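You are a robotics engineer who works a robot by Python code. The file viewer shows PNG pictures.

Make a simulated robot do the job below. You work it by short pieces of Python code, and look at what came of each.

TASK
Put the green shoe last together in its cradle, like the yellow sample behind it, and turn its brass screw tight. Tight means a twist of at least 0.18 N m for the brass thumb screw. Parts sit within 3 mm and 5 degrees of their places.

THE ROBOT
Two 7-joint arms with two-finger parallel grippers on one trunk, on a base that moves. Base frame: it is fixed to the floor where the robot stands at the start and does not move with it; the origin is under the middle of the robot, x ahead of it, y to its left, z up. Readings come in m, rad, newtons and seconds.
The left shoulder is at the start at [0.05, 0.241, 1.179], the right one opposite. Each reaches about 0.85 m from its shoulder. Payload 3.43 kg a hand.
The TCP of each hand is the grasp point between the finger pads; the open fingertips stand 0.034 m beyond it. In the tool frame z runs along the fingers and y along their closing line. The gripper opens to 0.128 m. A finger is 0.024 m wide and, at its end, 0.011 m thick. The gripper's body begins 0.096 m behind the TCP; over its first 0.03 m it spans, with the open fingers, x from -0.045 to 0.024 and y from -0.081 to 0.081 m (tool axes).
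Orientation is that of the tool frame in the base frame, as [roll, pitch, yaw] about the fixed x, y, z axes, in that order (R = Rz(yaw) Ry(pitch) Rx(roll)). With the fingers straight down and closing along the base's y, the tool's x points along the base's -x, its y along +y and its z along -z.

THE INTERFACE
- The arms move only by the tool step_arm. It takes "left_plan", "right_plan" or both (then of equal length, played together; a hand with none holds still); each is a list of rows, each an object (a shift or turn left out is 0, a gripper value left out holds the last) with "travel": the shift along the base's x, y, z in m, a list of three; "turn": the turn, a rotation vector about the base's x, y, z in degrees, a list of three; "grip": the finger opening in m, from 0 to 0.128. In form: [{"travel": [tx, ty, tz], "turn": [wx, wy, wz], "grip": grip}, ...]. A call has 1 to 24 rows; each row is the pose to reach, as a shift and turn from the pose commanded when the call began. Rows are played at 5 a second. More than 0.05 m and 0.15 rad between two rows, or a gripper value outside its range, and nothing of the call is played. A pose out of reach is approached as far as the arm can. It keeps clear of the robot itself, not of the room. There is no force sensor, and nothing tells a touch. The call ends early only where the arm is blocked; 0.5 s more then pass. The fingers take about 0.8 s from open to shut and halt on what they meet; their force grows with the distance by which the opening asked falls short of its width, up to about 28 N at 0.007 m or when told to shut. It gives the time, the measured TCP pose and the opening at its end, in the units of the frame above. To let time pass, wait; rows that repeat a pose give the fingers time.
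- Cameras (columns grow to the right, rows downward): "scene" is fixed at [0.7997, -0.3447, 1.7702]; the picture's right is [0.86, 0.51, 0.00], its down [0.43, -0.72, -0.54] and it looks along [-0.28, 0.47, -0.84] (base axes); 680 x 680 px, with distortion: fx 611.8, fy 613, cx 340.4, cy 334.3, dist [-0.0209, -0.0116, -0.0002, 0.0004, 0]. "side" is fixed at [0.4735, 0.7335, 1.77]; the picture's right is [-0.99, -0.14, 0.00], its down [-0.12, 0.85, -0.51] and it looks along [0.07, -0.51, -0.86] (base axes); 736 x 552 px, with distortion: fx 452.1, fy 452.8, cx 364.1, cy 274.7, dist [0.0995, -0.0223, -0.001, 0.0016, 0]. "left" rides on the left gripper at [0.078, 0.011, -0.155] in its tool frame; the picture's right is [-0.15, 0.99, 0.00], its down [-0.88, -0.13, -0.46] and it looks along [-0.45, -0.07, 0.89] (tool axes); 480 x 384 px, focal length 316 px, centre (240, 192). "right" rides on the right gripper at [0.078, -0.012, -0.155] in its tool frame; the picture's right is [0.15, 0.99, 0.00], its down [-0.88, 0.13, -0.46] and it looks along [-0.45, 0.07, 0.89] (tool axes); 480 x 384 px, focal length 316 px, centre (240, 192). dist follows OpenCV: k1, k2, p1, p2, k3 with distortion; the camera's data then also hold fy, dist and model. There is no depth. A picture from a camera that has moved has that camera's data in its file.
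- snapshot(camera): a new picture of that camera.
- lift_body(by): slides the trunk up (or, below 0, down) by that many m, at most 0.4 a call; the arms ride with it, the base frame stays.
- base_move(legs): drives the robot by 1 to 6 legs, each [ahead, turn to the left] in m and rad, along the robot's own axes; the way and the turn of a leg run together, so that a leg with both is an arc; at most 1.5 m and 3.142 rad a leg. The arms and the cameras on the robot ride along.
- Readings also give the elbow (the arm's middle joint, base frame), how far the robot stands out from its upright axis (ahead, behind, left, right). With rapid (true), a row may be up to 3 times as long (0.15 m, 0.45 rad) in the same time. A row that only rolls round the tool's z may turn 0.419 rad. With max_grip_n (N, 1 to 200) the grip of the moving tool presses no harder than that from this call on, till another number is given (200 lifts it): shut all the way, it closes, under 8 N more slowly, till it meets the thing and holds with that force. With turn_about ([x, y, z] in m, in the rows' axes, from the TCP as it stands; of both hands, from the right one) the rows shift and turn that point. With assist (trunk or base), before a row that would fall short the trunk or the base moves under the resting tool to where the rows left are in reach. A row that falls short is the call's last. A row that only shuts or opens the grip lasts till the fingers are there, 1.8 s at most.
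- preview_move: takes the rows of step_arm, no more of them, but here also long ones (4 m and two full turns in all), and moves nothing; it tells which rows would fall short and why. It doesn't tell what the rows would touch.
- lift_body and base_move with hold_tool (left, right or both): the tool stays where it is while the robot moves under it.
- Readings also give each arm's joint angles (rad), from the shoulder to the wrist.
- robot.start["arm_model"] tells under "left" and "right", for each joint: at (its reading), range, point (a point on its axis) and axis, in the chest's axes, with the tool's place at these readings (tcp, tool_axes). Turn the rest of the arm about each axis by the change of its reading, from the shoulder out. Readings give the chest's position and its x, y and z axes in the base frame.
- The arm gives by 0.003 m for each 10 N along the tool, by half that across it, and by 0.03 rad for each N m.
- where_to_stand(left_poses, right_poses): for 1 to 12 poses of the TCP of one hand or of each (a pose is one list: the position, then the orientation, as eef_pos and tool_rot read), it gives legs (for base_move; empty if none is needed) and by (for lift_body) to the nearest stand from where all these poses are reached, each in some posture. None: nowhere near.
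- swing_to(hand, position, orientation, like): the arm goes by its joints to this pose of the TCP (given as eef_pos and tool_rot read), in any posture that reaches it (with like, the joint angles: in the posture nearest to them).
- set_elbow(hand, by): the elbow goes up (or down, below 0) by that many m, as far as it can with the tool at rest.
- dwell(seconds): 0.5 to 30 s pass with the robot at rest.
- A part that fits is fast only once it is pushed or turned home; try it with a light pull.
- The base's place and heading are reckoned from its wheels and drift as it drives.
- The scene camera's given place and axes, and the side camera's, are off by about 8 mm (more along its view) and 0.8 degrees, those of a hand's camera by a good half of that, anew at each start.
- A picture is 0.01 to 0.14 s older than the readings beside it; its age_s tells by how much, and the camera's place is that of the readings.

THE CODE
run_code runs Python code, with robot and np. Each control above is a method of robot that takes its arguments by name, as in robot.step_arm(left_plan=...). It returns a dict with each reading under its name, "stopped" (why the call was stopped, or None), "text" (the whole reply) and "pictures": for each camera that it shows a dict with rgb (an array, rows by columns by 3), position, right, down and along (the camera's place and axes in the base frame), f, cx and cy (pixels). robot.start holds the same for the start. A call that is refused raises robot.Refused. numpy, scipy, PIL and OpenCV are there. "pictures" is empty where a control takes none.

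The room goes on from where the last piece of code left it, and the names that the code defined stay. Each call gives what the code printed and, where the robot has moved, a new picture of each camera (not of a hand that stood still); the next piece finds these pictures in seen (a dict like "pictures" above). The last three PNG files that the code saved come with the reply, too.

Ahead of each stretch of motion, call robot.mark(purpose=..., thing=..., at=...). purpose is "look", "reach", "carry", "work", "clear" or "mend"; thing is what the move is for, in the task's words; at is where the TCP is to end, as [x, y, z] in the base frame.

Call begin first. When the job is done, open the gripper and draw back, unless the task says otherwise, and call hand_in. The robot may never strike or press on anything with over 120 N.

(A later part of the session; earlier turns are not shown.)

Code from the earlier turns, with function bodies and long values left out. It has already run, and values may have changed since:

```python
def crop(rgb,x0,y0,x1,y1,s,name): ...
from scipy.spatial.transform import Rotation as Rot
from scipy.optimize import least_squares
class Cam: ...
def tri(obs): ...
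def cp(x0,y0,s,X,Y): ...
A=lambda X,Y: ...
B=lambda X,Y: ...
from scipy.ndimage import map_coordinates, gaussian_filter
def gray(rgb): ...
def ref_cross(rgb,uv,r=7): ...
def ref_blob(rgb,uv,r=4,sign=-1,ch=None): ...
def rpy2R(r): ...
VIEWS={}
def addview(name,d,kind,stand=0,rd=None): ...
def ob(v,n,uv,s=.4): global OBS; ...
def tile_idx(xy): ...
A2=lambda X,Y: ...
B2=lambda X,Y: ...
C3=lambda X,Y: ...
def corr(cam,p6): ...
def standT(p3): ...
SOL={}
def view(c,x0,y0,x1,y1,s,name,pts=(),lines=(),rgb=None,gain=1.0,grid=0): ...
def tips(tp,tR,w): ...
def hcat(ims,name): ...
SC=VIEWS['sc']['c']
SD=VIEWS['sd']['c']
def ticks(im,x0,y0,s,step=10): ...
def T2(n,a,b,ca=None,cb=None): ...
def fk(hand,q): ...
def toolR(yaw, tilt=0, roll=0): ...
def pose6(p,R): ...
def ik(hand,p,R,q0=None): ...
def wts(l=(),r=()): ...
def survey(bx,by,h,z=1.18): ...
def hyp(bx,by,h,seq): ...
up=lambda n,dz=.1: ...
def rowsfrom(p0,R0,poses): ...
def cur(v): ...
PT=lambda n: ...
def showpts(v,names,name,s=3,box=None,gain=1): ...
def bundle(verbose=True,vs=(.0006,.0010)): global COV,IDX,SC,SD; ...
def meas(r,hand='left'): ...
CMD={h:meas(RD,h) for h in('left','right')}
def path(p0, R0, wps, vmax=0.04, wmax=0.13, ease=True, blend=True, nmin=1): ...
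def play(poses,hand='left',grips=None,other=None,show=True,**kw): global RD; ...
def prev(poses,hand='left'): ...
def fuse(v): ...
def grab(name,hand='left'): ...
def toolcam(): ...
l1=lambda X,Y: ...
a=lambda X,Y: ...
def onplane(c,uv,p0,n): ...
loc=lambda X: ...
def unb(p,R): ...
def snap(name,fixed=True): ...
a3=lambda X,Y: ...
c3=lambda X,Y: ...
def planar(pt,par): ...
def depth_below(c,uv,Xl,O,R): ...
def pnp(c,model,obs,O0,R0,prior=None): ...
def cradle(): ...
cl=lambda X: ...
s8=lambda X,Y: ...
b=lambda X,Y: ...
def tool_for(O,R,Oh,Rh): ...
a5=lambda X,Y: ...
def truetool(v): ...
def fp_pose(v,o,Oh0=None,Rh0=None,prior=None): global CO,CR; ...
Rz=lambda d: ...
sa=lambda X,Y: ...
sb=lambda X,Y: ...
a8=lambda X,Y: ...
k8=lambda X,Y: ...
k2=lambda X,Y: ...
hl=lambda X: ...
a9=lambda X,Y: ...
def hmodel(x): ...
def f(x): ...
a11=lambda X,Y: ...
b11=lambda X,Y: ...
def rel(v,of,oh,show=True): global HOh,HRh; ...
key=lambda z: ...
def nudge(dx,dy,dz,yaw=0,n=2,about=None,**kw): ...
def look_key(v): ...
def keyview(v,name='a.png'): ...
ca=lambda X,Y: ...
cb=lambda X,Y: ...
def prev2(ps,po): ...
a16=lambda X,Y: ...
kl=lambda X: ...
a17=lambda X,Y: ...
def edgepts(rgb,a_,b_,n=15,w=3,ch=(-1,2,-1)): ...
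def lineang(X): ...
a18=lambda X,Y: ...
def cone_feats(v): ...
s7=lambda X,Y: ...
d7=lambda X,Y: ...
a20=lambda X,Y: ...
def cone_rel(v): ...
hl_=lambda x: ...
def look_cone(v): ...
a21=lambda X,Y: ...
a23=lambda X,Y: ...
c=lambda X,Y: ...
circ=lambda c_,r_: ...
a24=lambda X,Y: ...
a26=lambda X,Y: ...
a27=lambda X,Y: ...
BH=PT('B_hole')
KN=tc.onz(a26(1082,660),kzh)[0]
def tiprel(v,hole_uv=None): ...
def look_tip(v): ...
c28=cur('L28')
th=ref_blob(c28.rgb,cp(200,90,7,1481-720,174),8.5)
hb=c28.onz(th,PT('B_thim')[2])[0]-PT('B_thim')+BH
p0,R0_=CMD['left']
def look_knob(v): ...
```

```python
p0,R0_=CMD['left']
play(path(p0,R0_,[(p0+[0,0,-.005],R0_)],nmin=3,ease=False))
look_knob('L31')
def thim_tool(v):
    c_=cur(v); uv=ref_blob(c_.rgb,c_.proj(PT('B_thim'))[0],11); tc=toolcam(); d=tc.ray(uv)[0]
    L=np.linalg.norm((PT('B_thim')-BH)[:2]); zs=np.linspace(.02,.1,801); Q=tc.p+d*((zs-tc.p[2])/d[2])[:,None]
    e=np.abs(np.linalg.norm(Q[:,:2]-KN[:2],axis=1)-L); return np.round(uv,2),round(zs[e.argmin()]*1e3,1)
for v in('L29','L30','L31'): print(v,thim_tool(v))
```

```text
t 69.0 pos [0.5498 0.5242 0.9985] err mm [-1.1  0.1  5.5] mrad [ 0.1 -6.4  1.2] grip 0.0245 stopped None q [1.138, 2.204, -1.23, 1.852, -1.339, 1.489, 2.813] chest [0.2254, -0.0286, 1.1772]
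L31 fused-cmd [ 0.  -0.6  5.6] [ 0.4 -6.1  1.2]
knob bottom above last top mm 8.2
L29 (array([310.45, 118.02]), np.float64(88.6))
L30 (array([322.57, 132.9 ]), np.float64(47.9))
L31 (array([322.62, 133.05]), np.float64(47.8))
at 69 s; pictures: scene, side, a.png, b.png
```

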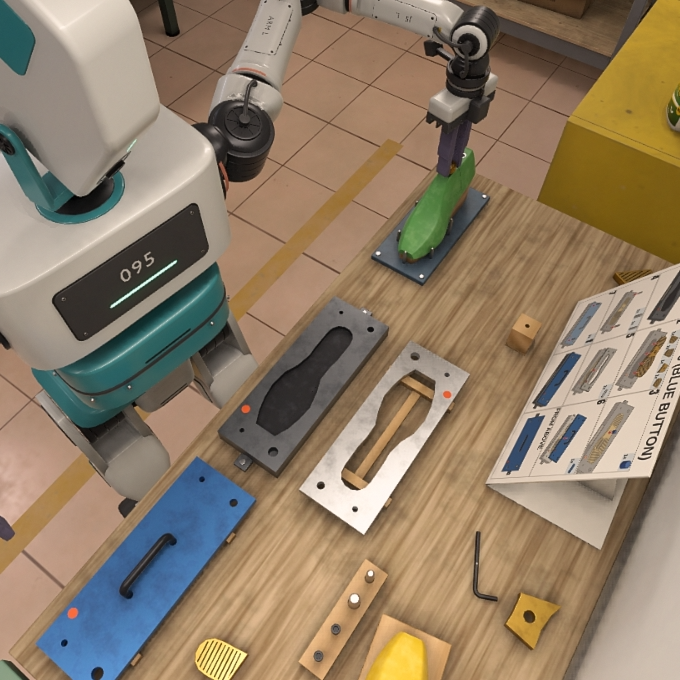

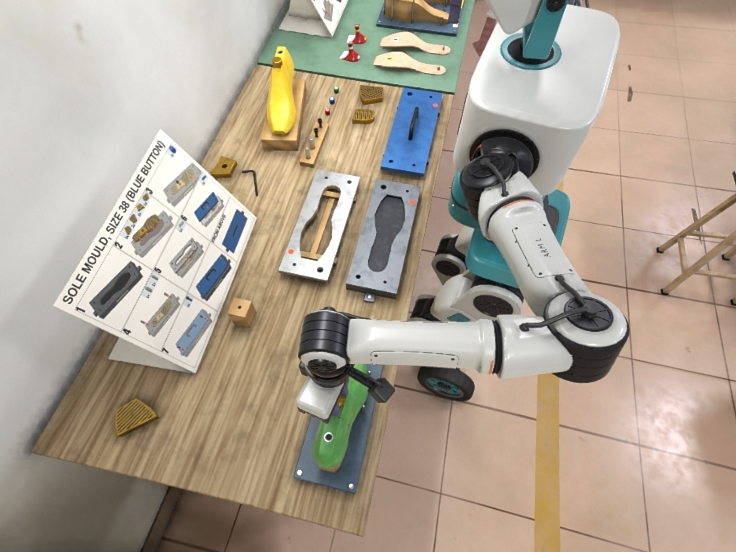

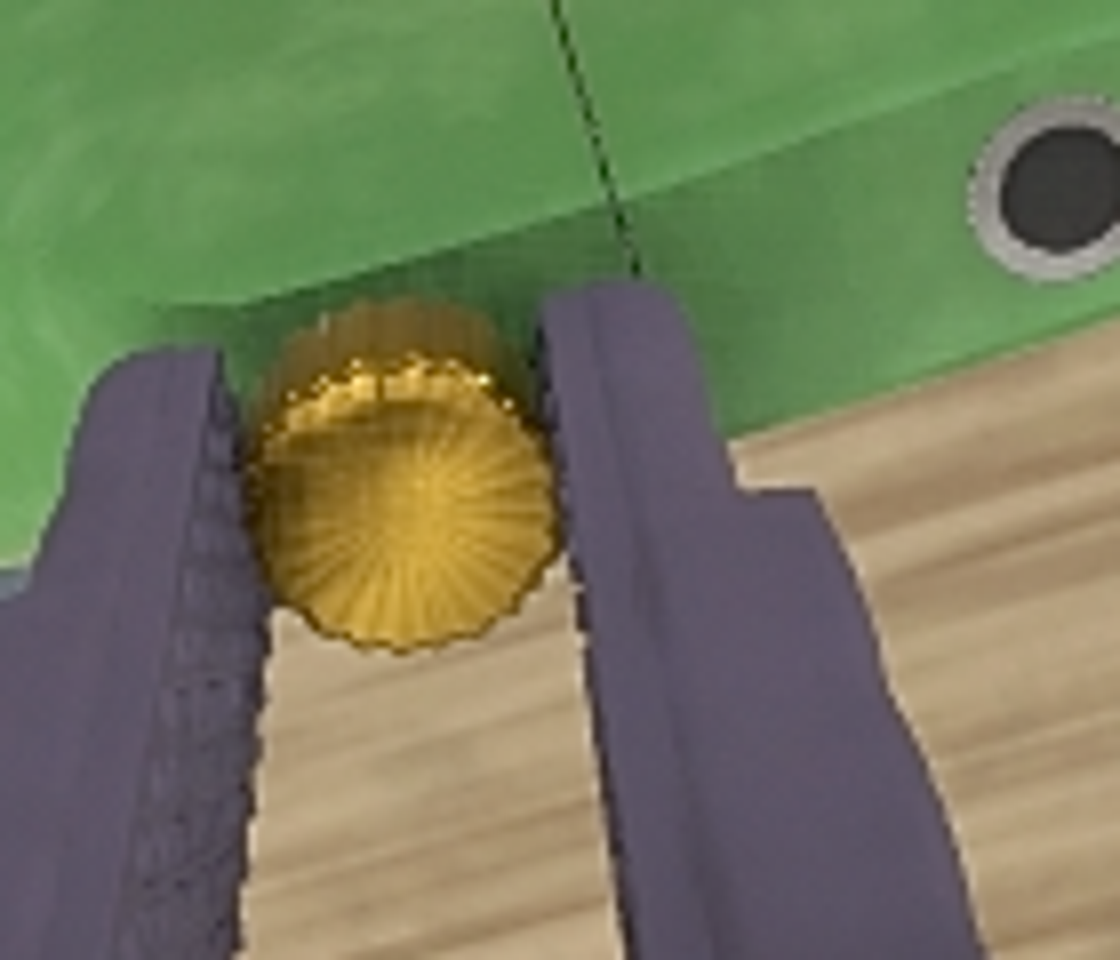

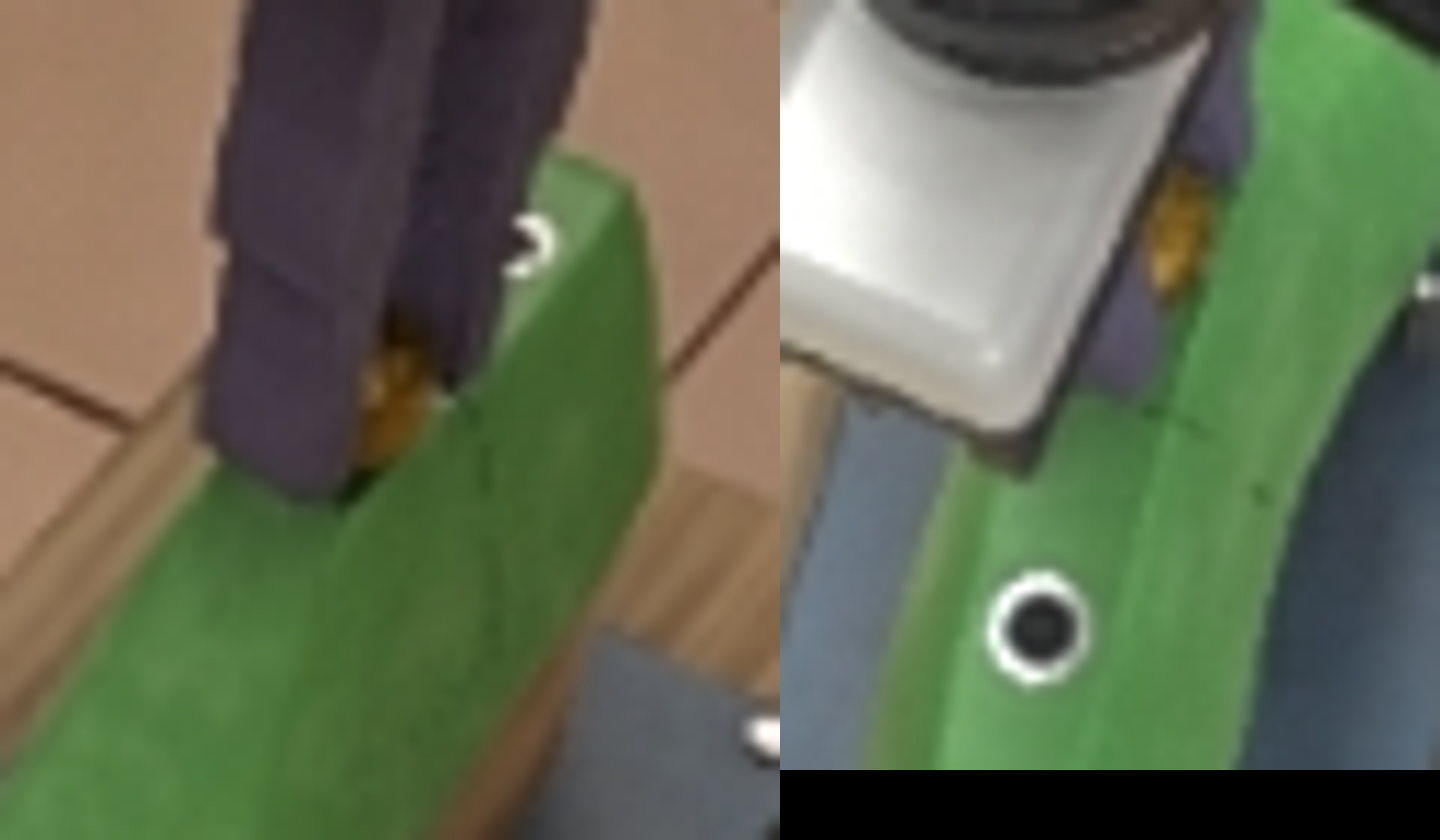

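```python
def roll_poses(p0,R0_,deg,dz=0,step=.38):
    # deg>0: clockwise seen from above (about the tool's +z)
    a_=np.radians(deg); n=int(np.ceil(abs(a_)/step))+1; w=np.ones(n); w[0]=w[-1]=.5; S=np.cumsum(w)/w.sum()
    return [(p0+[0,0,dz*s],R0_@Rot.from_rotvec([0,0,a_*s]).as_matrix()) for s in S]
def yawof(R): return np.degrees(np.arctan2(R[1,0],R[0,0]))
p0,R0_=CMD['left']
robot.mark(purpose='work',thing='brass thumb screw',at=list(map(float,p0+[0,0,.003])))
ps=[(p0+[0,0,.003],R0_)]+roll_poses(p0+[0,0,.003],R0_,320,step=.3)
print(len(ps)); play(ps)
look_knob('L32'); print(thim_tool('L32'))
```

```text
21
t 73.7 pos [0.5496 0.5235 0.999 ] err mm [-1.3 -0.6  3. ] mrad [-2.4 -5.   4.3] grip 0.0245 stopped None q [1.421, 2.154, -1.33, 1.85, -1.463, 1.662, -2.738] chest [0.2251, -0.0273, 1.1787]
L32 fused-cmd [-0.3 -0.5  2.5] [-3.3 -5.2  4.2]
knob bottom above last top mm 8.1
(array([316.05, 187.65]), np.float64(44.0))
at 74 s; pictures: scene, left, side, a.png, b.png
```

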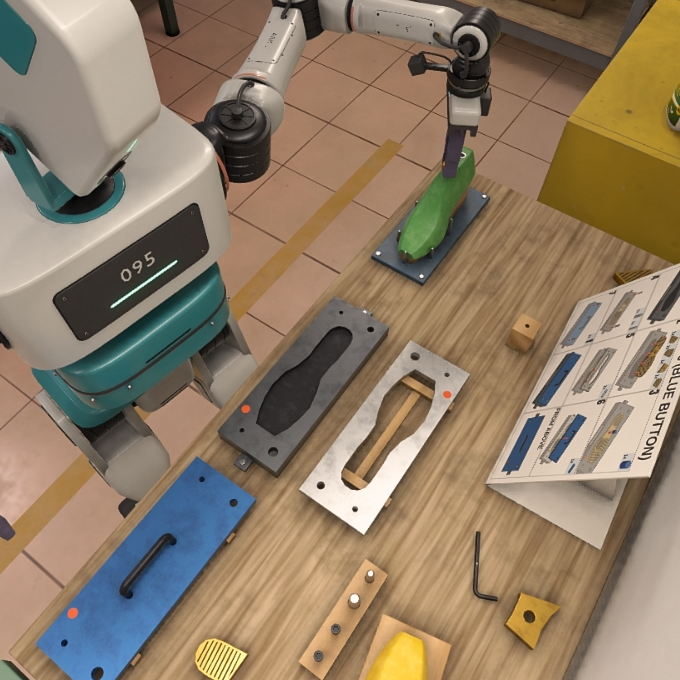

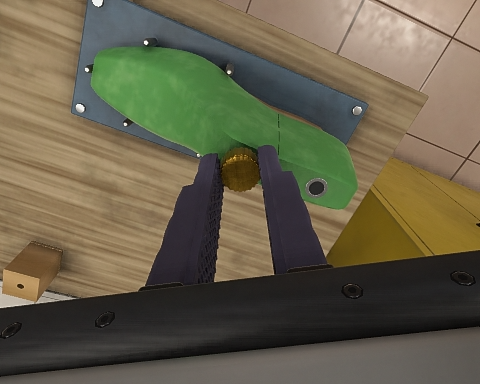

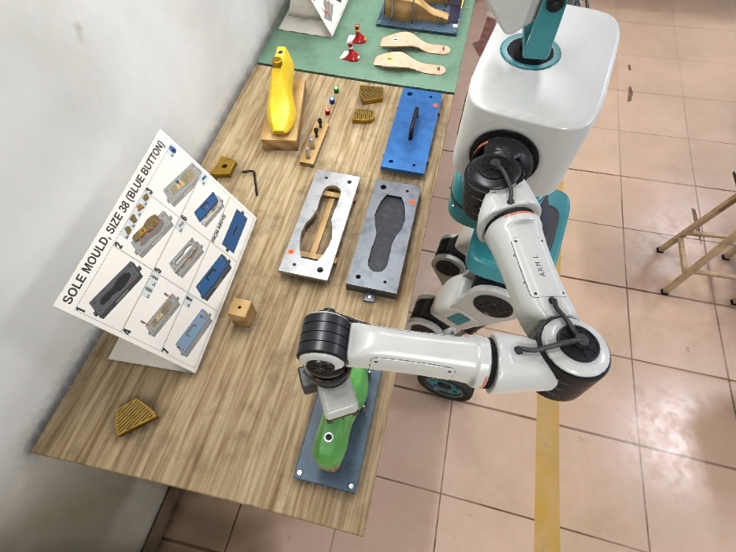

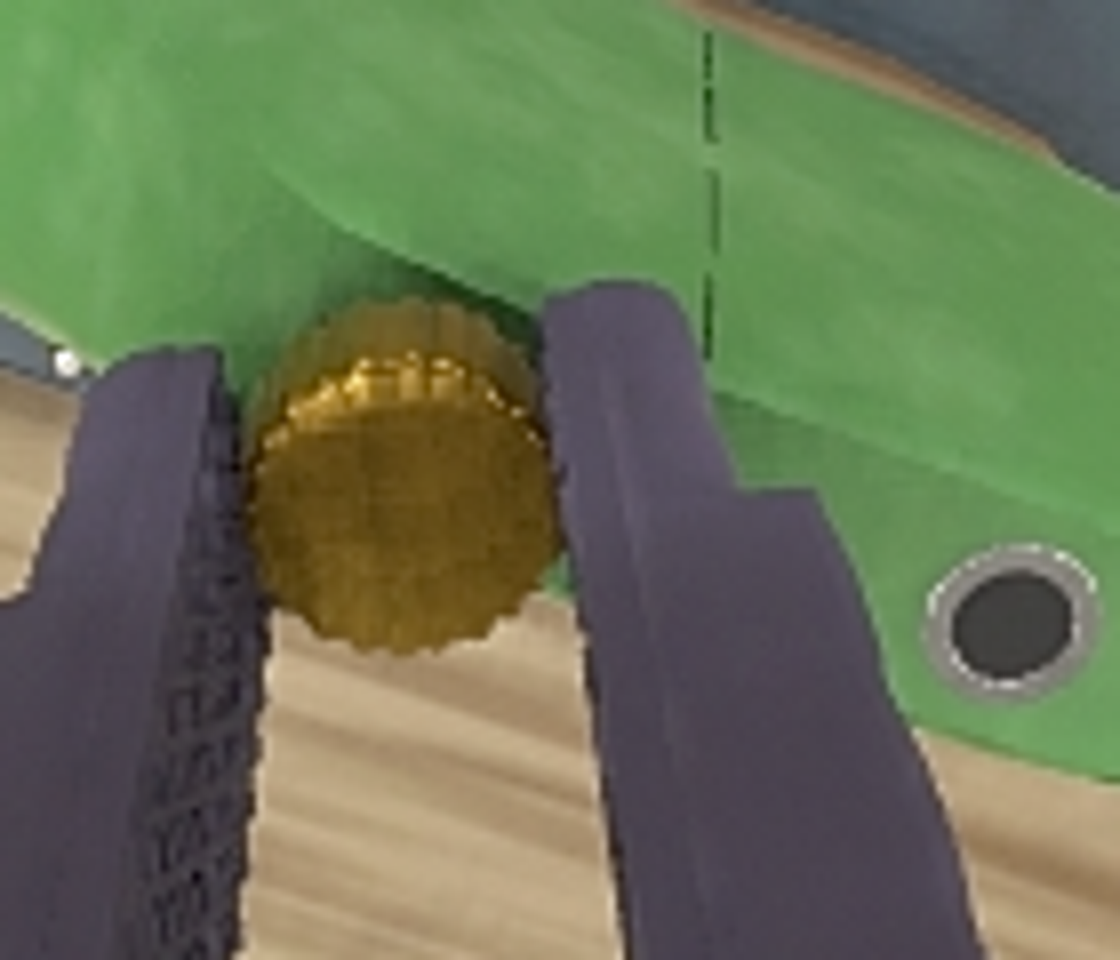

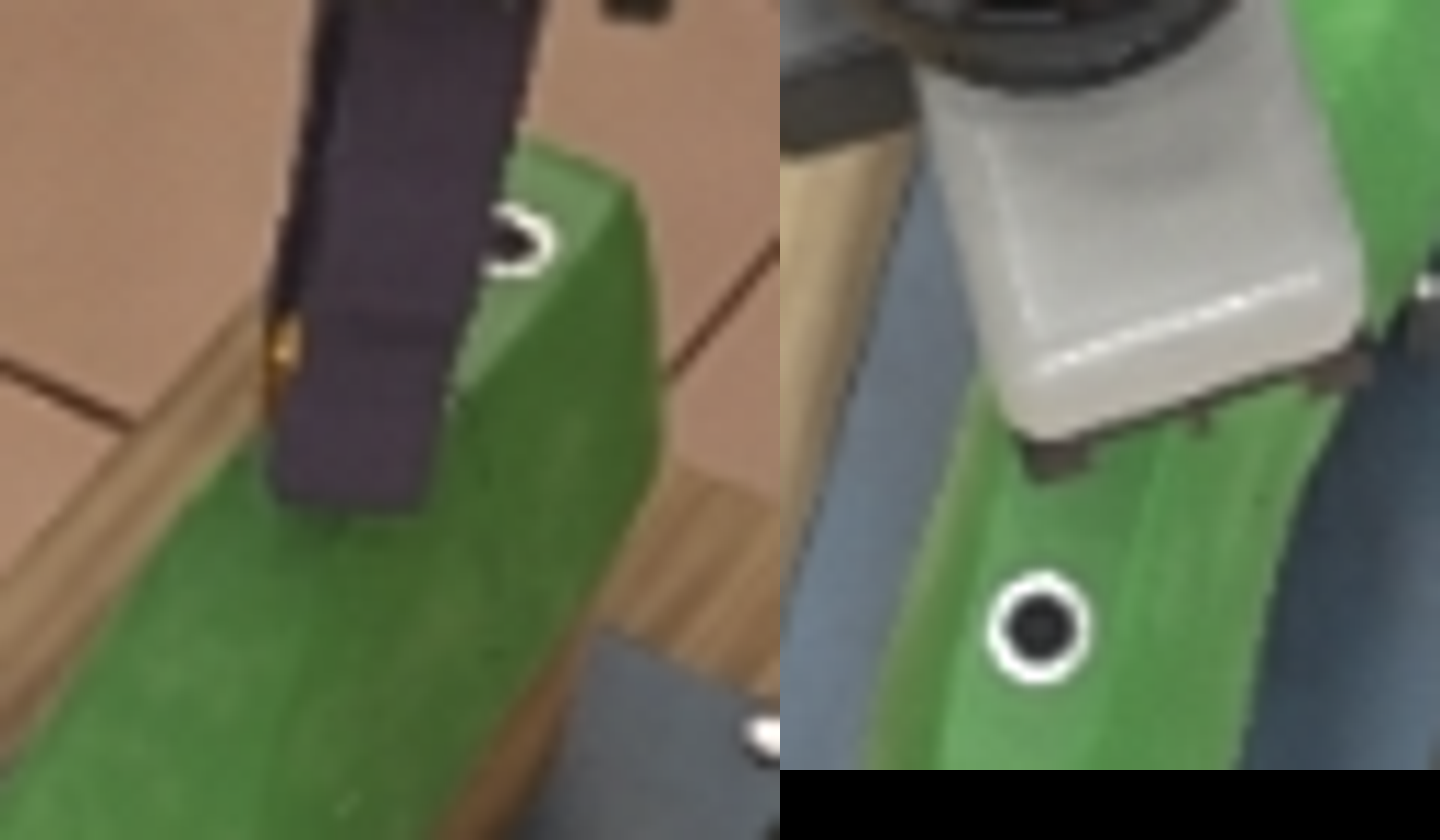

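```python
def localize(v,names=('scr--','scr+-','scr-+','scr++','pin1-','pin1+','pin2-','pin2+','pin_toe','B_thim'),verbose=True,draw=None):
    c_=corr(VIEWS[v]['cam'],SOL['left']); U={}
    for n in names:
        uv=c_.proj(PT(n))[0]; dep=((PT(n)-c_.p)@c_.R)[2]
        if not(9<uv[0]<470 and 7<uv[1]<250+(480-uv[0])*.1): continue
        r_=(.0055 if n=='B_thim' else .0068 if n.startswith('scr') else .0033)*315.6/dep*(1.15 if n=='B_thim' else 1)
        try: q=np.array(ref_blob(c_.rgb,uv,r_,-1 if n=='B_thim' else 1))
        except Exception: continue
        g=map_coordinates(gray(c_.rgb),[[q[1]],[q[0]]],order=1)[0]
        if not np.all(np.isfinite(q)) or np.linalg.norm(q-uv)>3 or (n!='B_thim' and g<130): continue
        U[n]=q
    X=np.array([PT(n) for n in U]); UV=np.array(list(U.values())); sg=np.array([.15 if n=='B_thim' else .4 for n in U])[:,None]
    s=least_squares(lambda x:np.r_[((corr(c_,x).proj(X)-UV)/sg).ravel(),x/np.array([.0008]*3+[.001]*3)],np.zeros(6),x_scale=1e-3,loss='soft_l1')
    c2_=corr(c_,s.x); VIEWS[v]['c']=c2_; tp,tR=truetool(v)
    if verbose: print(v,{n:tuple(np.round(c2_.proj(PT(n))[0]-U[n],1).tolist()) for n in U})
    kn=tp+tR@KN; e=Rot.from_matrix(tR@VIEWS[v]['cmd'][1].T).as_rotvec()
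    print(v,'knob rel hole mm',np.round((kn-BH-[0,0,.013])*1e3,2),'tool z tilt deg',np.round(np.degrees(tR[:2,2]),2),'lag mm',np.round((tp-VIEWS[v]['cmd'][0])*1e3,2),'mrad',np.round(e*1e3,1))
    return tp,tR
for v in('L29','L30','L31','L32'): localize(v)
```

```text
L29 {'scr--': (-0.0, -0.4), 'scr+-': (0.2, 0.2), 'scr-+': (0.2, 1.3), 'pin1-': (0.2, 0.0), 'pin1+': (0.1, -0.2), 'pin2-': (-0.3, -0.2), 'pin_toe': (-0.1, -0.2), 'B_thim': (-0.0, 0.0)}
L29 knob rel hole mm [-0.22  0.26 48.1 ] tool z tilt deg [-0.23  0.32] lag mm [-0.37 -0.8  -0.58] mrad [-0.5 -3.8 -0.8]
L30 {'scr--': (-0.0, -0.5), 'scr+-': (0.2, 0.4), 'scr-+': (0.1, 1.8), 'pin1-': (0.0, 0.1), 'pin1+': (-0.0, -0.1), 'pin2-': (-0.4, -0.3), 'pin_toe': (-0.2, -0.3), 'B_thim': (0.0, 0.0)}
L30 knob rel hole mm [-0.16  0.39  8.7 ] tool z tilt deg [-0.15  0.32] lag mm [-0.04 -0.68  1.02] mrad [-0.4 -5.2 -0.4]
L31 {'scr--': (-0.0, -0.4), 'scr+-': (0.0, 0.4), 'scr-+': (-0.0, 2.0), 'pin1-': (0.1, 0.1), 'pin1+': (0.0, 0.0), 'pin2-': (-0.5, -0.3), 'pin_toe': (-0.2, -0.3), 'B_thim': (0.0, -0.0)}
L31 knob rel hole mm [-0.17  0.39  8.52] tool z tilt deg [-0.09  0.36] lag mm [-0.07 -0.7   5.83] mrad [ 0.2 -6.2  0.7]
L32 {'scr+-': (0.1, 0.2), 'scr-+': (-1.2, 1.5), 'pin1-': (-0.0, 0.2), 'pin1+': (0.1, -0.1), 'pin2-': (-0.2, -0.3), 'pin2+': (-0.0, 0.2), 'pin_toe': (-0.1, -0.2), 'B_thim': (0.1, -0.0)}
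L32 knob rel hole mm [-0.01  0.04  7.93] tool z tilt deg [-0.12  0.14] lag mm [ 0.07 -0.66  2.25] mrad [-3.7 -5.8  4.3]
at 74 s; pictures: none, as the robot has not moved
```

```python
p0,R0_=CMD['left']
robot.mark(purpose='work',thing='brass thumb screw',at=list(map(float,p0+[0,0,.002])))
pu=p0+[0,0,.002]
ps=[(pu,R0_),(pu,R0_)]+roll_poses(pu,R0_,-320,step=.4)
play(ps,grips=[0.0]+[.036]*(len(ps)-1))
look_knob('L33'); localize('L33')
```

```text
t 77.9 pos [0.5493 0.5235 0.9987] err mm [-1.6 -0.6  0.7] mrad [-0.6 -1.1  2.2] grip 0.0353 stopped None q [1.143, 2.201, -1.232, 1.854, -1.344, 1.496, 2.82] chest [0.2254, -0.0268, 1.1792]
L33 fused-cmd [-0.5 -1.2  0.6] [-0.9 -0.9  2.4]
knob bottom above last top mm 8.3
L33 {'scr--': (0.1, -0.5), 'scr+-': (0.1, 0.2), 'pin1-': (0.2, 0.0), 'pin1+': (-0.0, -0.1), 'pin2-': (-0.3, -0.0), 'pin_toe': (0.0, -0.4), 'B_thim': (-0.0, 0.1)}
L33 knob rel hole mm [-0.28  0.43  7.6 ] tool z tilt deg [-0.4   0.34] lag mm [-0.06 -0.64 -0.09] mrad [-0.1 -0.8  1.9]
at 78 s; pictures: scene, left, side, a.png, b.png
```

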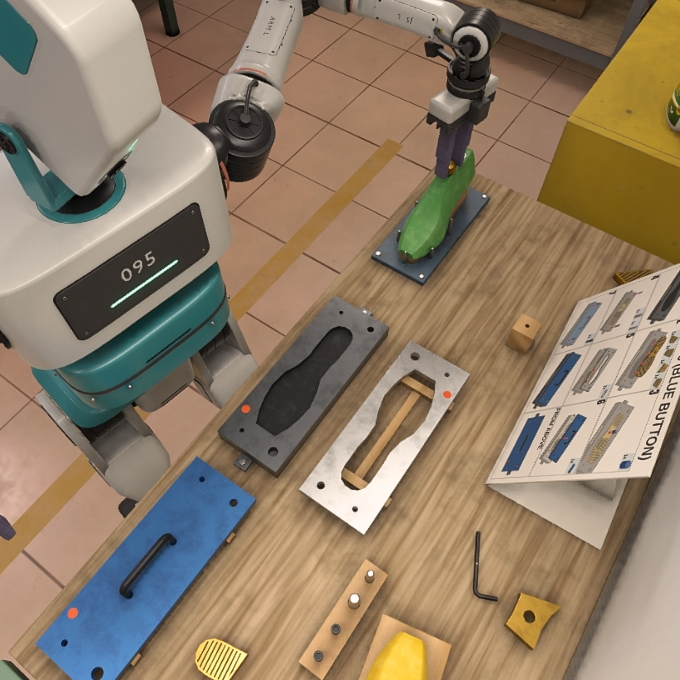

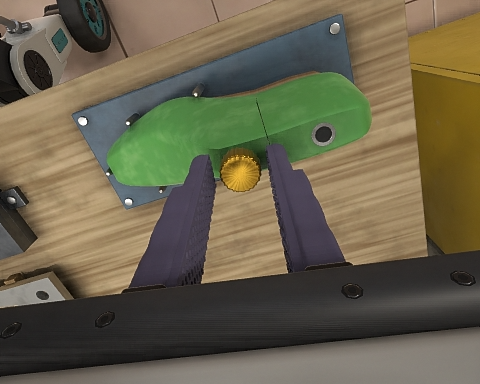

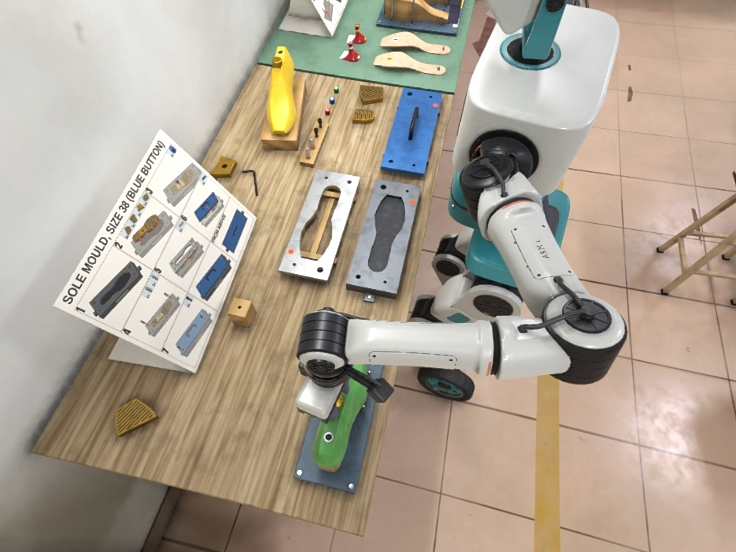

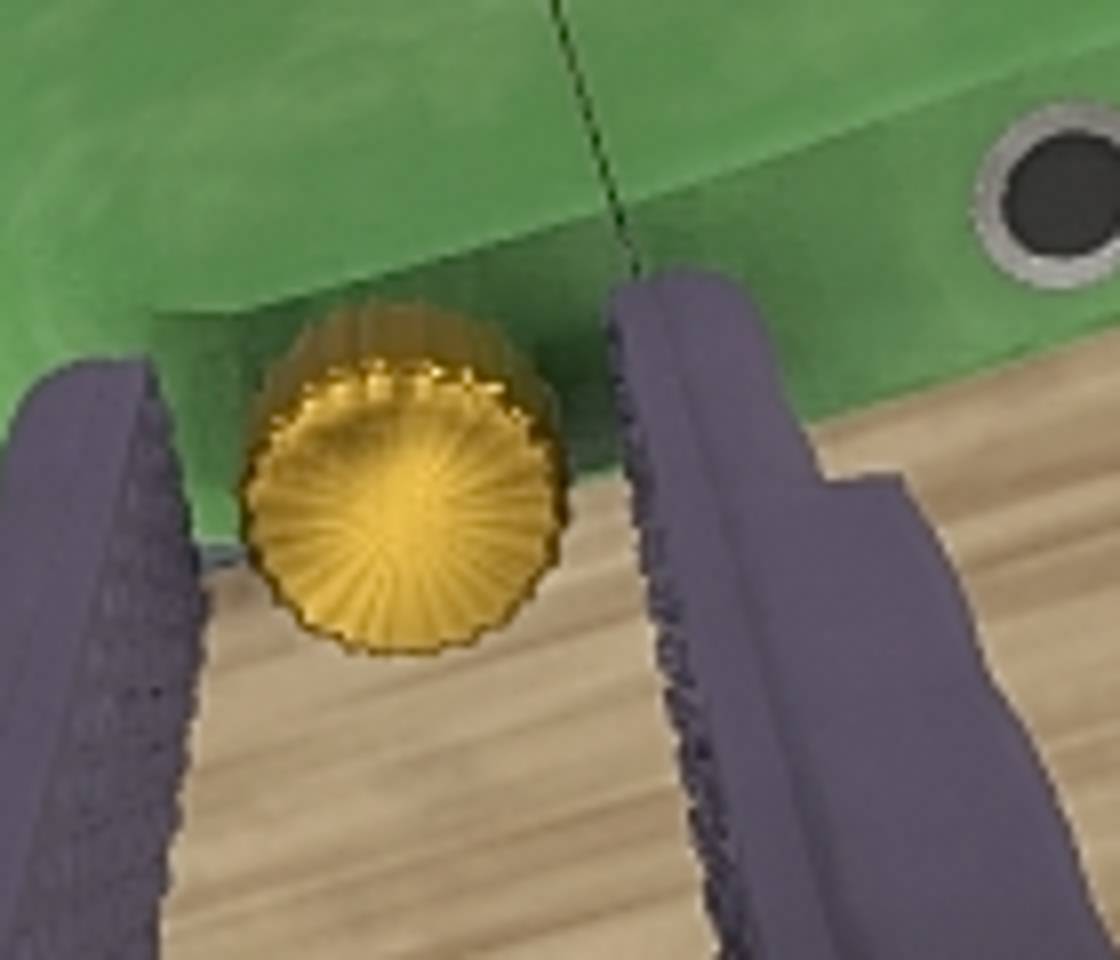

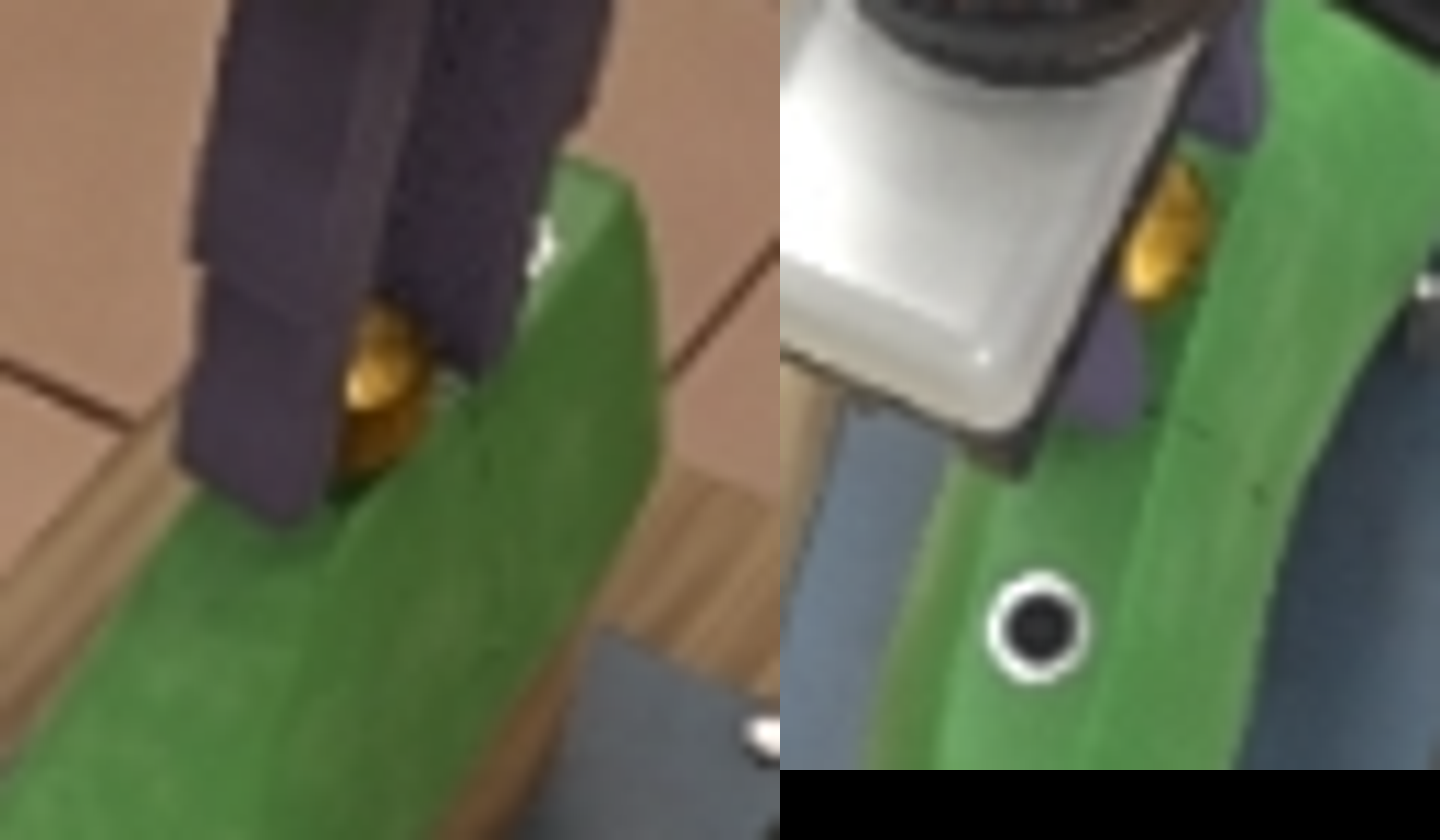

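```python
p0,R0_=CMD['left']
robot.mark(purpose='work',thing='brass thumb screw',at=list(map(float,p0)))
play([(p0,R0_)],grips=[0.0]); snap('L34',False); localize('L34',verbose=False)
ps=[(p0-[0,0,.0015],R0_)]+roll_poses(p0-[0,0,.0015],R0_,320,dz=-.0007,step=.36)
play(ps); look_knob('L35'); localize('L35',verbose=False); print(thim_tool('L32'),thim_tool('L35'))
```

```text
t 78.6 pos [0.5493 0.5236 0.9988] err mm [-1.6 -0.5  0.8] mrad [ 1.4 -1.6  2.2] grip 0.0248 stopped None q [1.141, 2.201, -1.232, 1.854, -1.344, 1.496, 2.82] chest [0.2244, -0.0274, 1.1786]
L34 fused-cmd [-0.6 -1.   0.7] [ 0.3 -1.3  2.3]
L34 knob rel hole mm [-0.43  0.48  7.54] tool z tilt deg [-0.35  0.38] lag mm [-0.23 -0.61 -0.14] mrad [ 0.6 -1.8  2.4]
t 82.6 pos [0.5519 0.5237 0.997 ] err mm [ 1.  -0.4  1.2] mrad [-3.2 -3.2 -2.7] grip 0.0245 stopped None q [1.438, 2.152, -1.342, 1.85, -1.47, 1.667, -2.742] chest [0.224, -0.0276, 1.1785]
L35 fused-cmd [ 0.8 -0.6  1. ] [-3.6 -3.4 -1.7]
knob bottom above last top mm 6.5
L35 knob rel hole mm [-0.16  0.15  6.3 ] tool z tilt deg [-0.2   0.06] lag mm [-0.05 -0.52  0.82] mrad [-5.  -4.3  0.3]
(array([316.05, 187.65]), np.float64(44.0)) (array([316.4 , 188.77]), np.float64(42.5))
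at 83 s; pictures: scene, left, side, a.png, b.png
```

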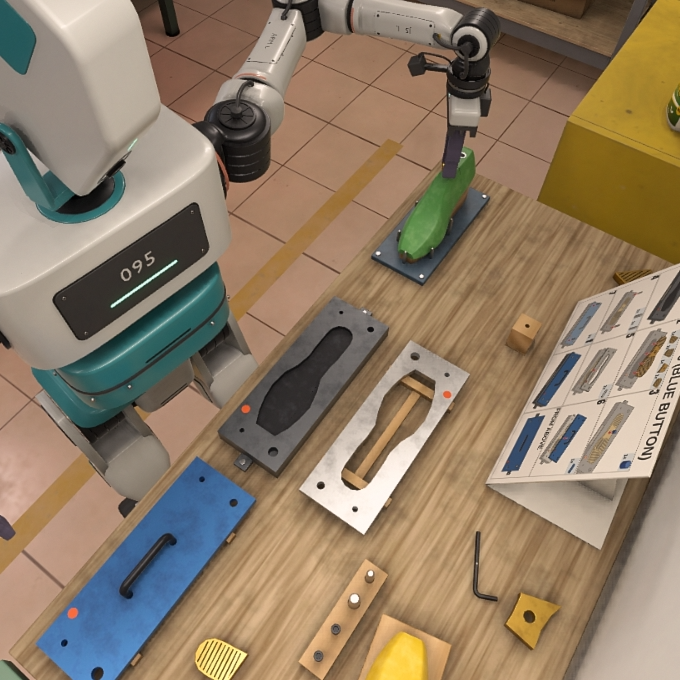

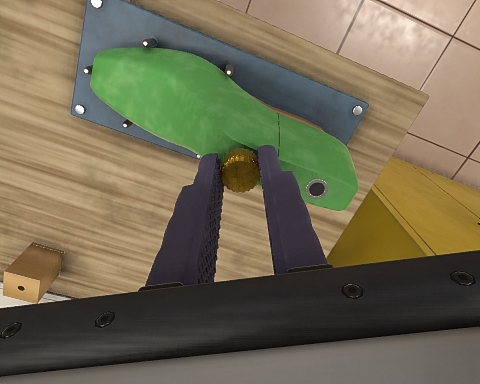

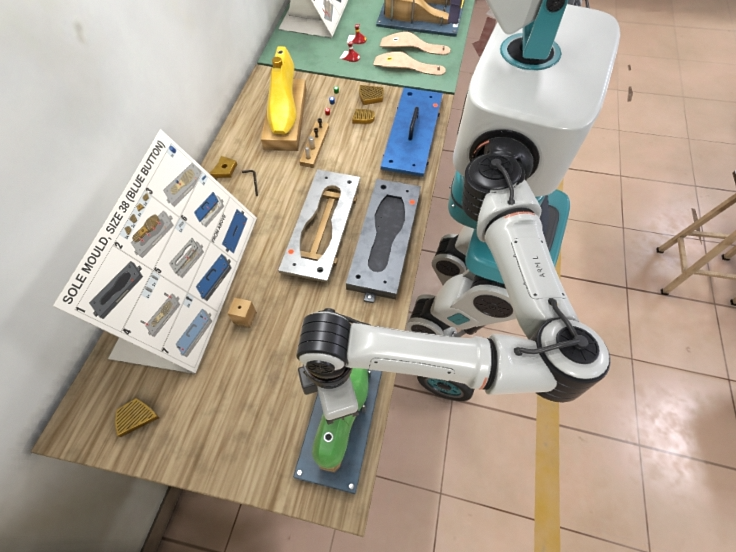

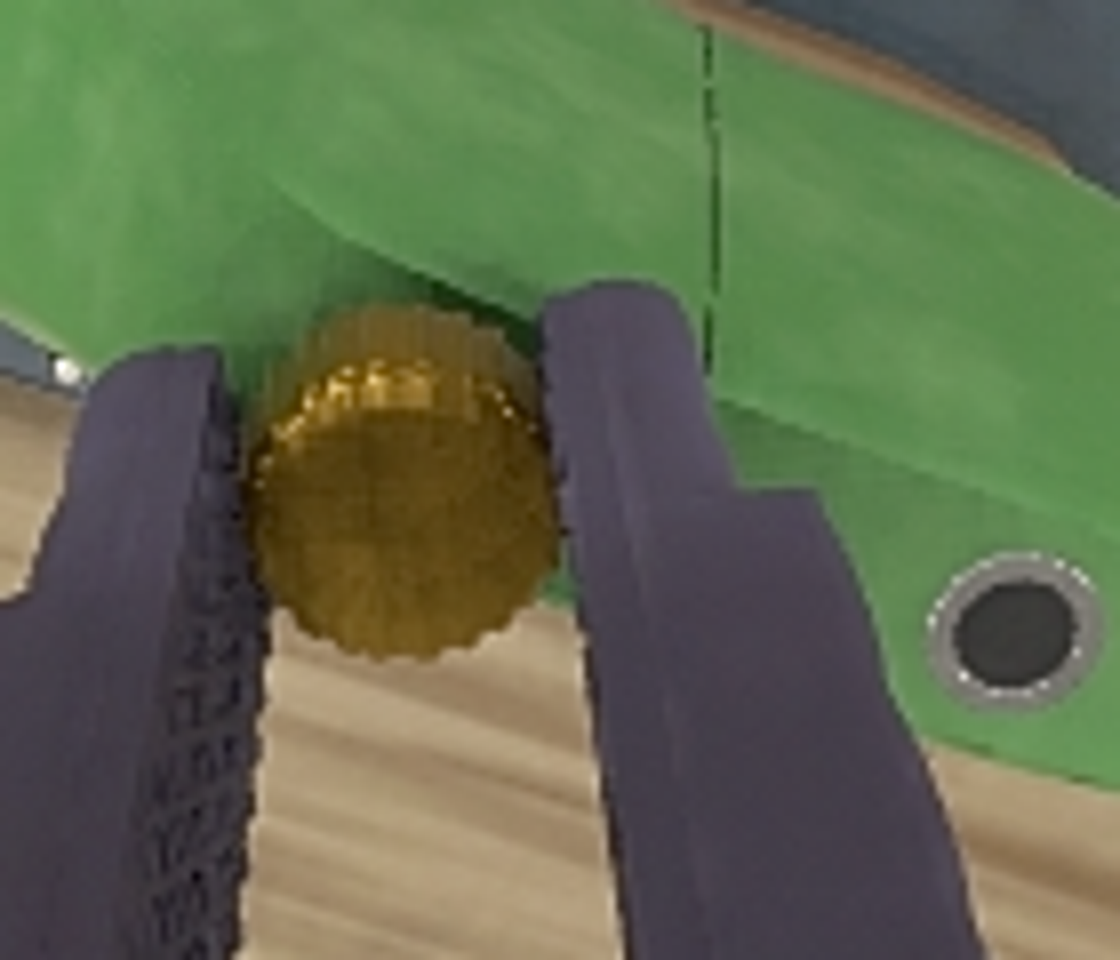

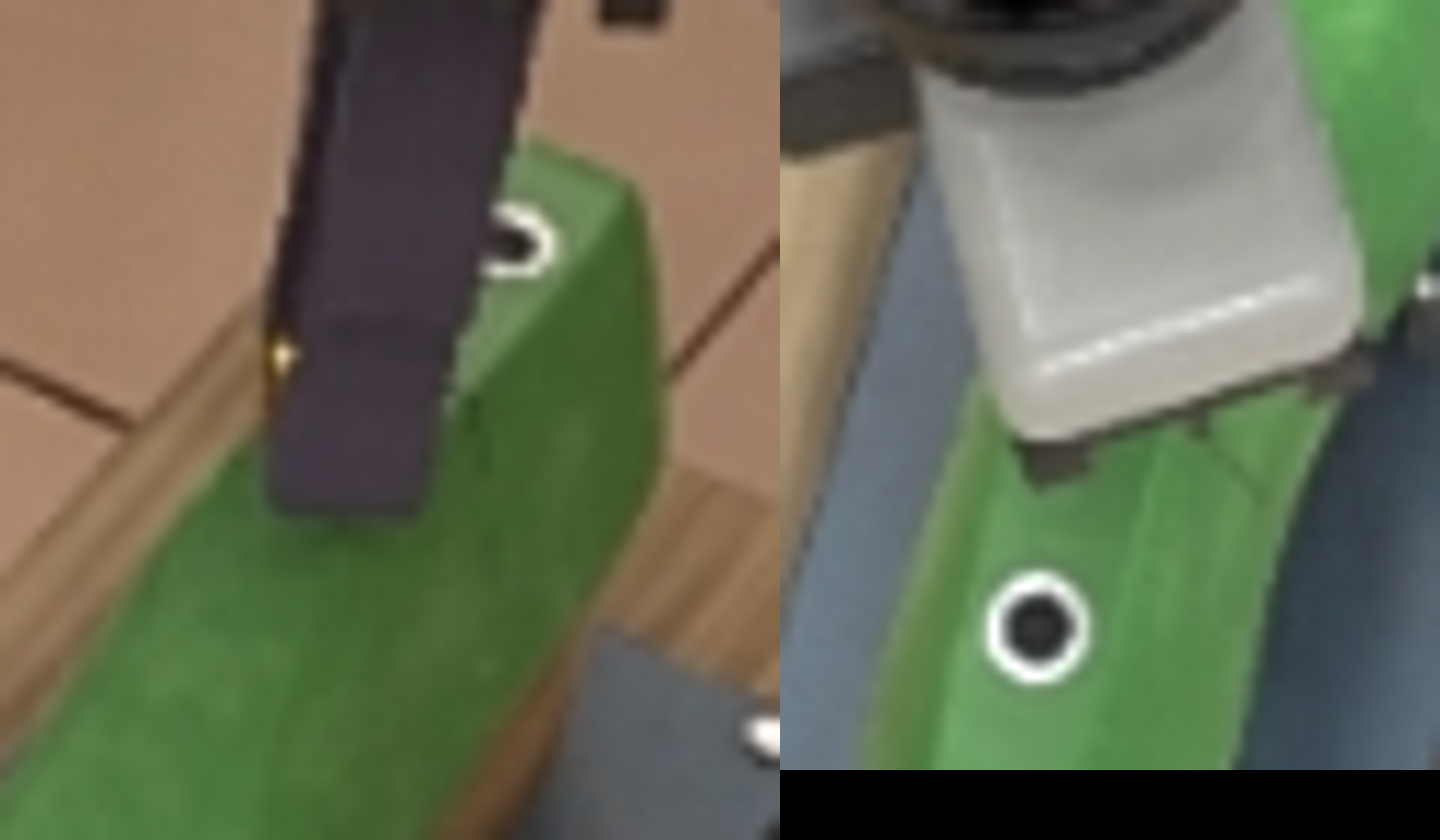

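```python
def knob_fit(v):
    # centre of the knob's top face from its far rim (lower half in the picture)
    rgb=cur(v).rgb.astype(float); sat=(rgb[...,0]-rgb[...,2])/(rgb.sum(2)+30); tc=toolcam()
    c0=tc.proj(KN)[0]; P_=[]
    for a_ in np.radians(np.arange(40,141,3)):
        k=np.arange(14,24,.25); pr=map_coordinates(sat,[c0[1]+k*np.sin(a_),c0[0]+k*np.cos(a_)],order=1)
        d=-np.gradient(pr); d=np.clip(d-.5*d.max(),0,None); rr=(d*k).sum()/d.sum(); P_.append(c0+rr*np.array([np.cos(a_),np.sin(a_)]))
    Q=tc.onz(np.array(P_),KN[2])[:,:2]
    s=least_squares(lambda x:(np.linalg.norm(Q-x,axis=1)-.0128)/.0003,KN[:2],loss='soft_l1',x_scale=1e-3)
    return tc.proj(np.r_[s.x,KN[2]])[0],s.x
def knob_height(v):
    uv,xy=knob_fit(v); c_=cur(v); d=c_.ray(uv)[0]; h=d[:2]/np.linalg.norm(d[:2])
    s=((BH-c_.p)[:2]@h)/np.linalg.norm(d[:2]); X=c_.p+s*d
    return (X[2]-BH[2]-.013)*1e3,np.round(xy*1e3,2)
for v in('L30','L31','L32','L33','L34','L35'): print(v,knob_height(v))
```

```text
L30 (np.float64(7.790009709760194), array([0.52, 0.03]))
L31 (np.float64(7.595304513543523), array([0.52, 0.02]))
L32 (np.float64(7.774123596480899), array([ 0.51, -0.09]))
L33 (np.float64(7.377491507944546), array([0.09, 0.01]))
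L34 (np.float64(7.012930905220495), array([0.07, 0.01]))
L35 (np.float64(6.952167966417523), array([ 0.04, -0.12]))
at 83 s; pictures: none, as the robot has not moved
```

```python
NS=[2]; HIST=[]
def stroke(zstart,grip_n=200,deg=320,feed=-.0007,step=.38):
    NS[0]+=1; k=NS[0]
    p0,R0_=CMD['left']; pu=np.r_[p0[:2],zstart]
    robot.mark(purpose='work',thing='brass thumb screw',at=list(map(float,pu)))
    back=(165-yawof(R0_))%360
    ps=[(p0,R0_)]+roll_poses(p0,R0_,-back,dz=zstart-p0[2],step=.4)
    r=play(ps,grips=[.036]*len(ps),show=False)
    if r['stopped']: return None
    snap(f'S{k}a',False); localize(f'S{k}a',verbose=False); ha=knob_height(f'S{k}a')
    p0,R0_=CMD['left']; ps=[(p0,R0_)]+roll_poses(p0,R0_,deg,dz=feed,step=step)
    r=play(ps,grips=[0.0]*len(ps),max_grip_n=grip_n)
    snap(f'S{k}b'); tp,tR=localize(f'S{k}b',verbose=False); hb=knob_height(f'S{k}b')
    lag=Rot.from_matrix(tR@CMD['left'][1].T).as_rotvec()[2]*1e3
    HIST.append((k,ha[0],hb[0],lag)); print('== stroke',k,'height before/after',round(ha[0],2),round(hb[0],2),'in hand',ha[1],hb[1],'yaw lag',round(lag,1))
    return None if r['stopped'] else (hb[0],lag)
z=.9966
for i in range(5):
    o=stroke(z,grip_n=20)
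    if o is None or o[0]<2 or o[1]>8: break
    z-=.00071
view(cur(f'S{NS[0]}b'),190,110,330,230,8,'a.png',gain=1.2)
```

```text
S3a fused-cmd [-0.3 -0.4 -0.4] [ 0.5 -1.3  0. ]
S3a knob rel hole mm [-0.2   0.72  5.45] tool z tilt deg [-0.34  0.37] lag mm [ 0.   -0.37 -0.8 ] mrad [ 0.3 -1.9  0.2]
t 91.1 pos [0.5512 0.5231 0.9946] err mm [ 0.3 -1.  -1.3] mrad [-1.5 -4.6  1.3] grip 0.0247 stopped None q [1.426, 2.154, -1.342, 1.854, -1.468, 1.655, -2.738] chest [0.2242, -0.0274, 1.1787]
S3b fused-cmd [ 0.4 -1.  -1.1] [-1.8 -5.6  1.3]
S3b knob rel hole mm [-0.13  0.1   4.58] tool z tilt deg [-0.08  0.13] lag mm [-0.07 -0.59 -0.98] mrad [-3.9 -6.5  5.2]
== stroke 3 height before/after 6.02 6.19 in hand [-0.27 -0.14] [-0.4   0.03] yaw lag 5.2
S4a fused-cmd [-0.  -0.6 -0.3] [-2.   1.1  2.4]
S4a knob rel hole mm [-0.78  0.32  4.4 ] tool z tilt deg [-0.44  0.2 ] lag mm [-0.54 -0.69 -1.14] mrad [-2.6 -0.1  3.1]
t 100.1 pos [0.5501 0.5243 0.9947] err mm [-0.8  0.2 -0.5] mrad [-1.1 -7.7 -4.7] grip 0.0247 stopped None q [1.436, 2.157, -1.344, 1.861, -1.473, 1.66, -2.742] chest [0.2256, -0.0276, 1.1769]
S4b fused-cmd [-0.3 -0.2 -0.5] [-1.2 -7.4 -5. ]
S4b knob rel hole mm [-0.69  0.14  3.98] tool z tilt deg [0.04 0.19] lag mm [-0.67 -0.58 -0.86] mrad [-2.8 -8.5 -2.6]
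== stroke 4 height before/after 4.87 5.23 in hand [-0.64  0.04] [-0.74 -0.19] yaw lag -2.6
S5a fused-cmd [-0.1 -0.8  0.1] [2.5 2.3 5.2]
S5a knob rel hole mm [-0.67  0.72  4.64] tool z tilt deg [-0.54  0.46] lag mm [-0.4 -0.4 -0.2] mrad [1.9 1.5 5.9]
t 108.8 pos [0.5517 0.5235 0.995 ] err mm [ 0.8 -0.6  0.5] mrad [ 2.5 -6.   3.3] grip 0.0248 stopped None q [1.442, 2.154, -1.349, 1.857, -1.477, 1.66, -2.735] chest [0.2264, -0.0274, 1.1788]
S5b fused-cmd [ 1.  -0.8 -0.2] [ 1.  -6.5  3.4]
S5b knob rel hole mm [ 0.72 -0.35  3.77] tool z tilt deg [-0.07  0.39] lag mm [ 0.78 -1.15 -0.36] mrad [ 0.6 -6.6  2.9]
== stroke 5 height before/after 3.24 5.36 in hand [ 0.19 -0.44] [ 0.34 -0.19] yaw lag 2.9
S6a fused-cmd [-0.4 -0.8  0.1] [-1.1 -3.   1.8]
S6a knob rel hole mm [-0.26  0.48  3.91] tool z tilt deg [-0.26  0.31] lag mm [-0.1  -0.58 -0.22] mrad [-0.7 -3.3  1.1]
t 117.8 pos [0.5518 0.5239 0.994 ] err mm [ 0.9 -0.2  0.2] mrad [-2.9 -6.3  0.3] grip 0.0249 stopped None q [1.443, 2.152, -1.358, 1.854, -1.475, 1.656, -2.742] chest [0.2261, -0.0284, 1.1806]
S6b fused-cmd [ 0.8 -0.3  0.3] [-4.8 -6.2 -0.2]
S6b knob rel hole mm [ 0.76 -0.11  3.22] tool z tilt deg [-0.09  0.06] lag mm [ 0.83 -0.78 -0.2 ] mrad [-5.1 -6.3 -0.3]
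== stroke 6 height before/after 6.56 5.97 in hand [-1.24  0.27] [-0.05 -0.31] yaw lag -0.3
S7a fused-cmd [ 1.  -0.1  0.5] [1.3 0.3 3.9]
S7a knob rel hole mm [0.62 0.86 3.06] tool z tilt deg [-0.47  0.43] lag mm [ 0.87 -0.25 -0.36] mrad [1.5 0.3 3.5]
t 126.7 pos [0.55   0.5236 0.9926] err mm [-0.9 -0.5 -0.5] mrad [-2.3 -2.8  2.3] grip 0.0251 stopped None q [1.433, 2.155, -1.353, 1.855, -1.47, 1.653, -2.738] chest [0.2266, -0.0273, 1.1778]
S7b fused-cmd [-0.2 -1.  -0.2] [-3.5 -5.1  1.7]
S7b knob rel hole mm [ 0.26 -0.95  2.18] tool z tilt deg [-0.14  0.13] lag mm [ 0.35 -1.64 -0.54] mrad [-3.8 -5.5  1.6]
== stroke 7 height before/after 8.43 7.14 in hand [-1.68 -0.46] [-1.83 -0.28] yaw lag 1.6
at 127 s; pictures: scene, left, side, a.png
```

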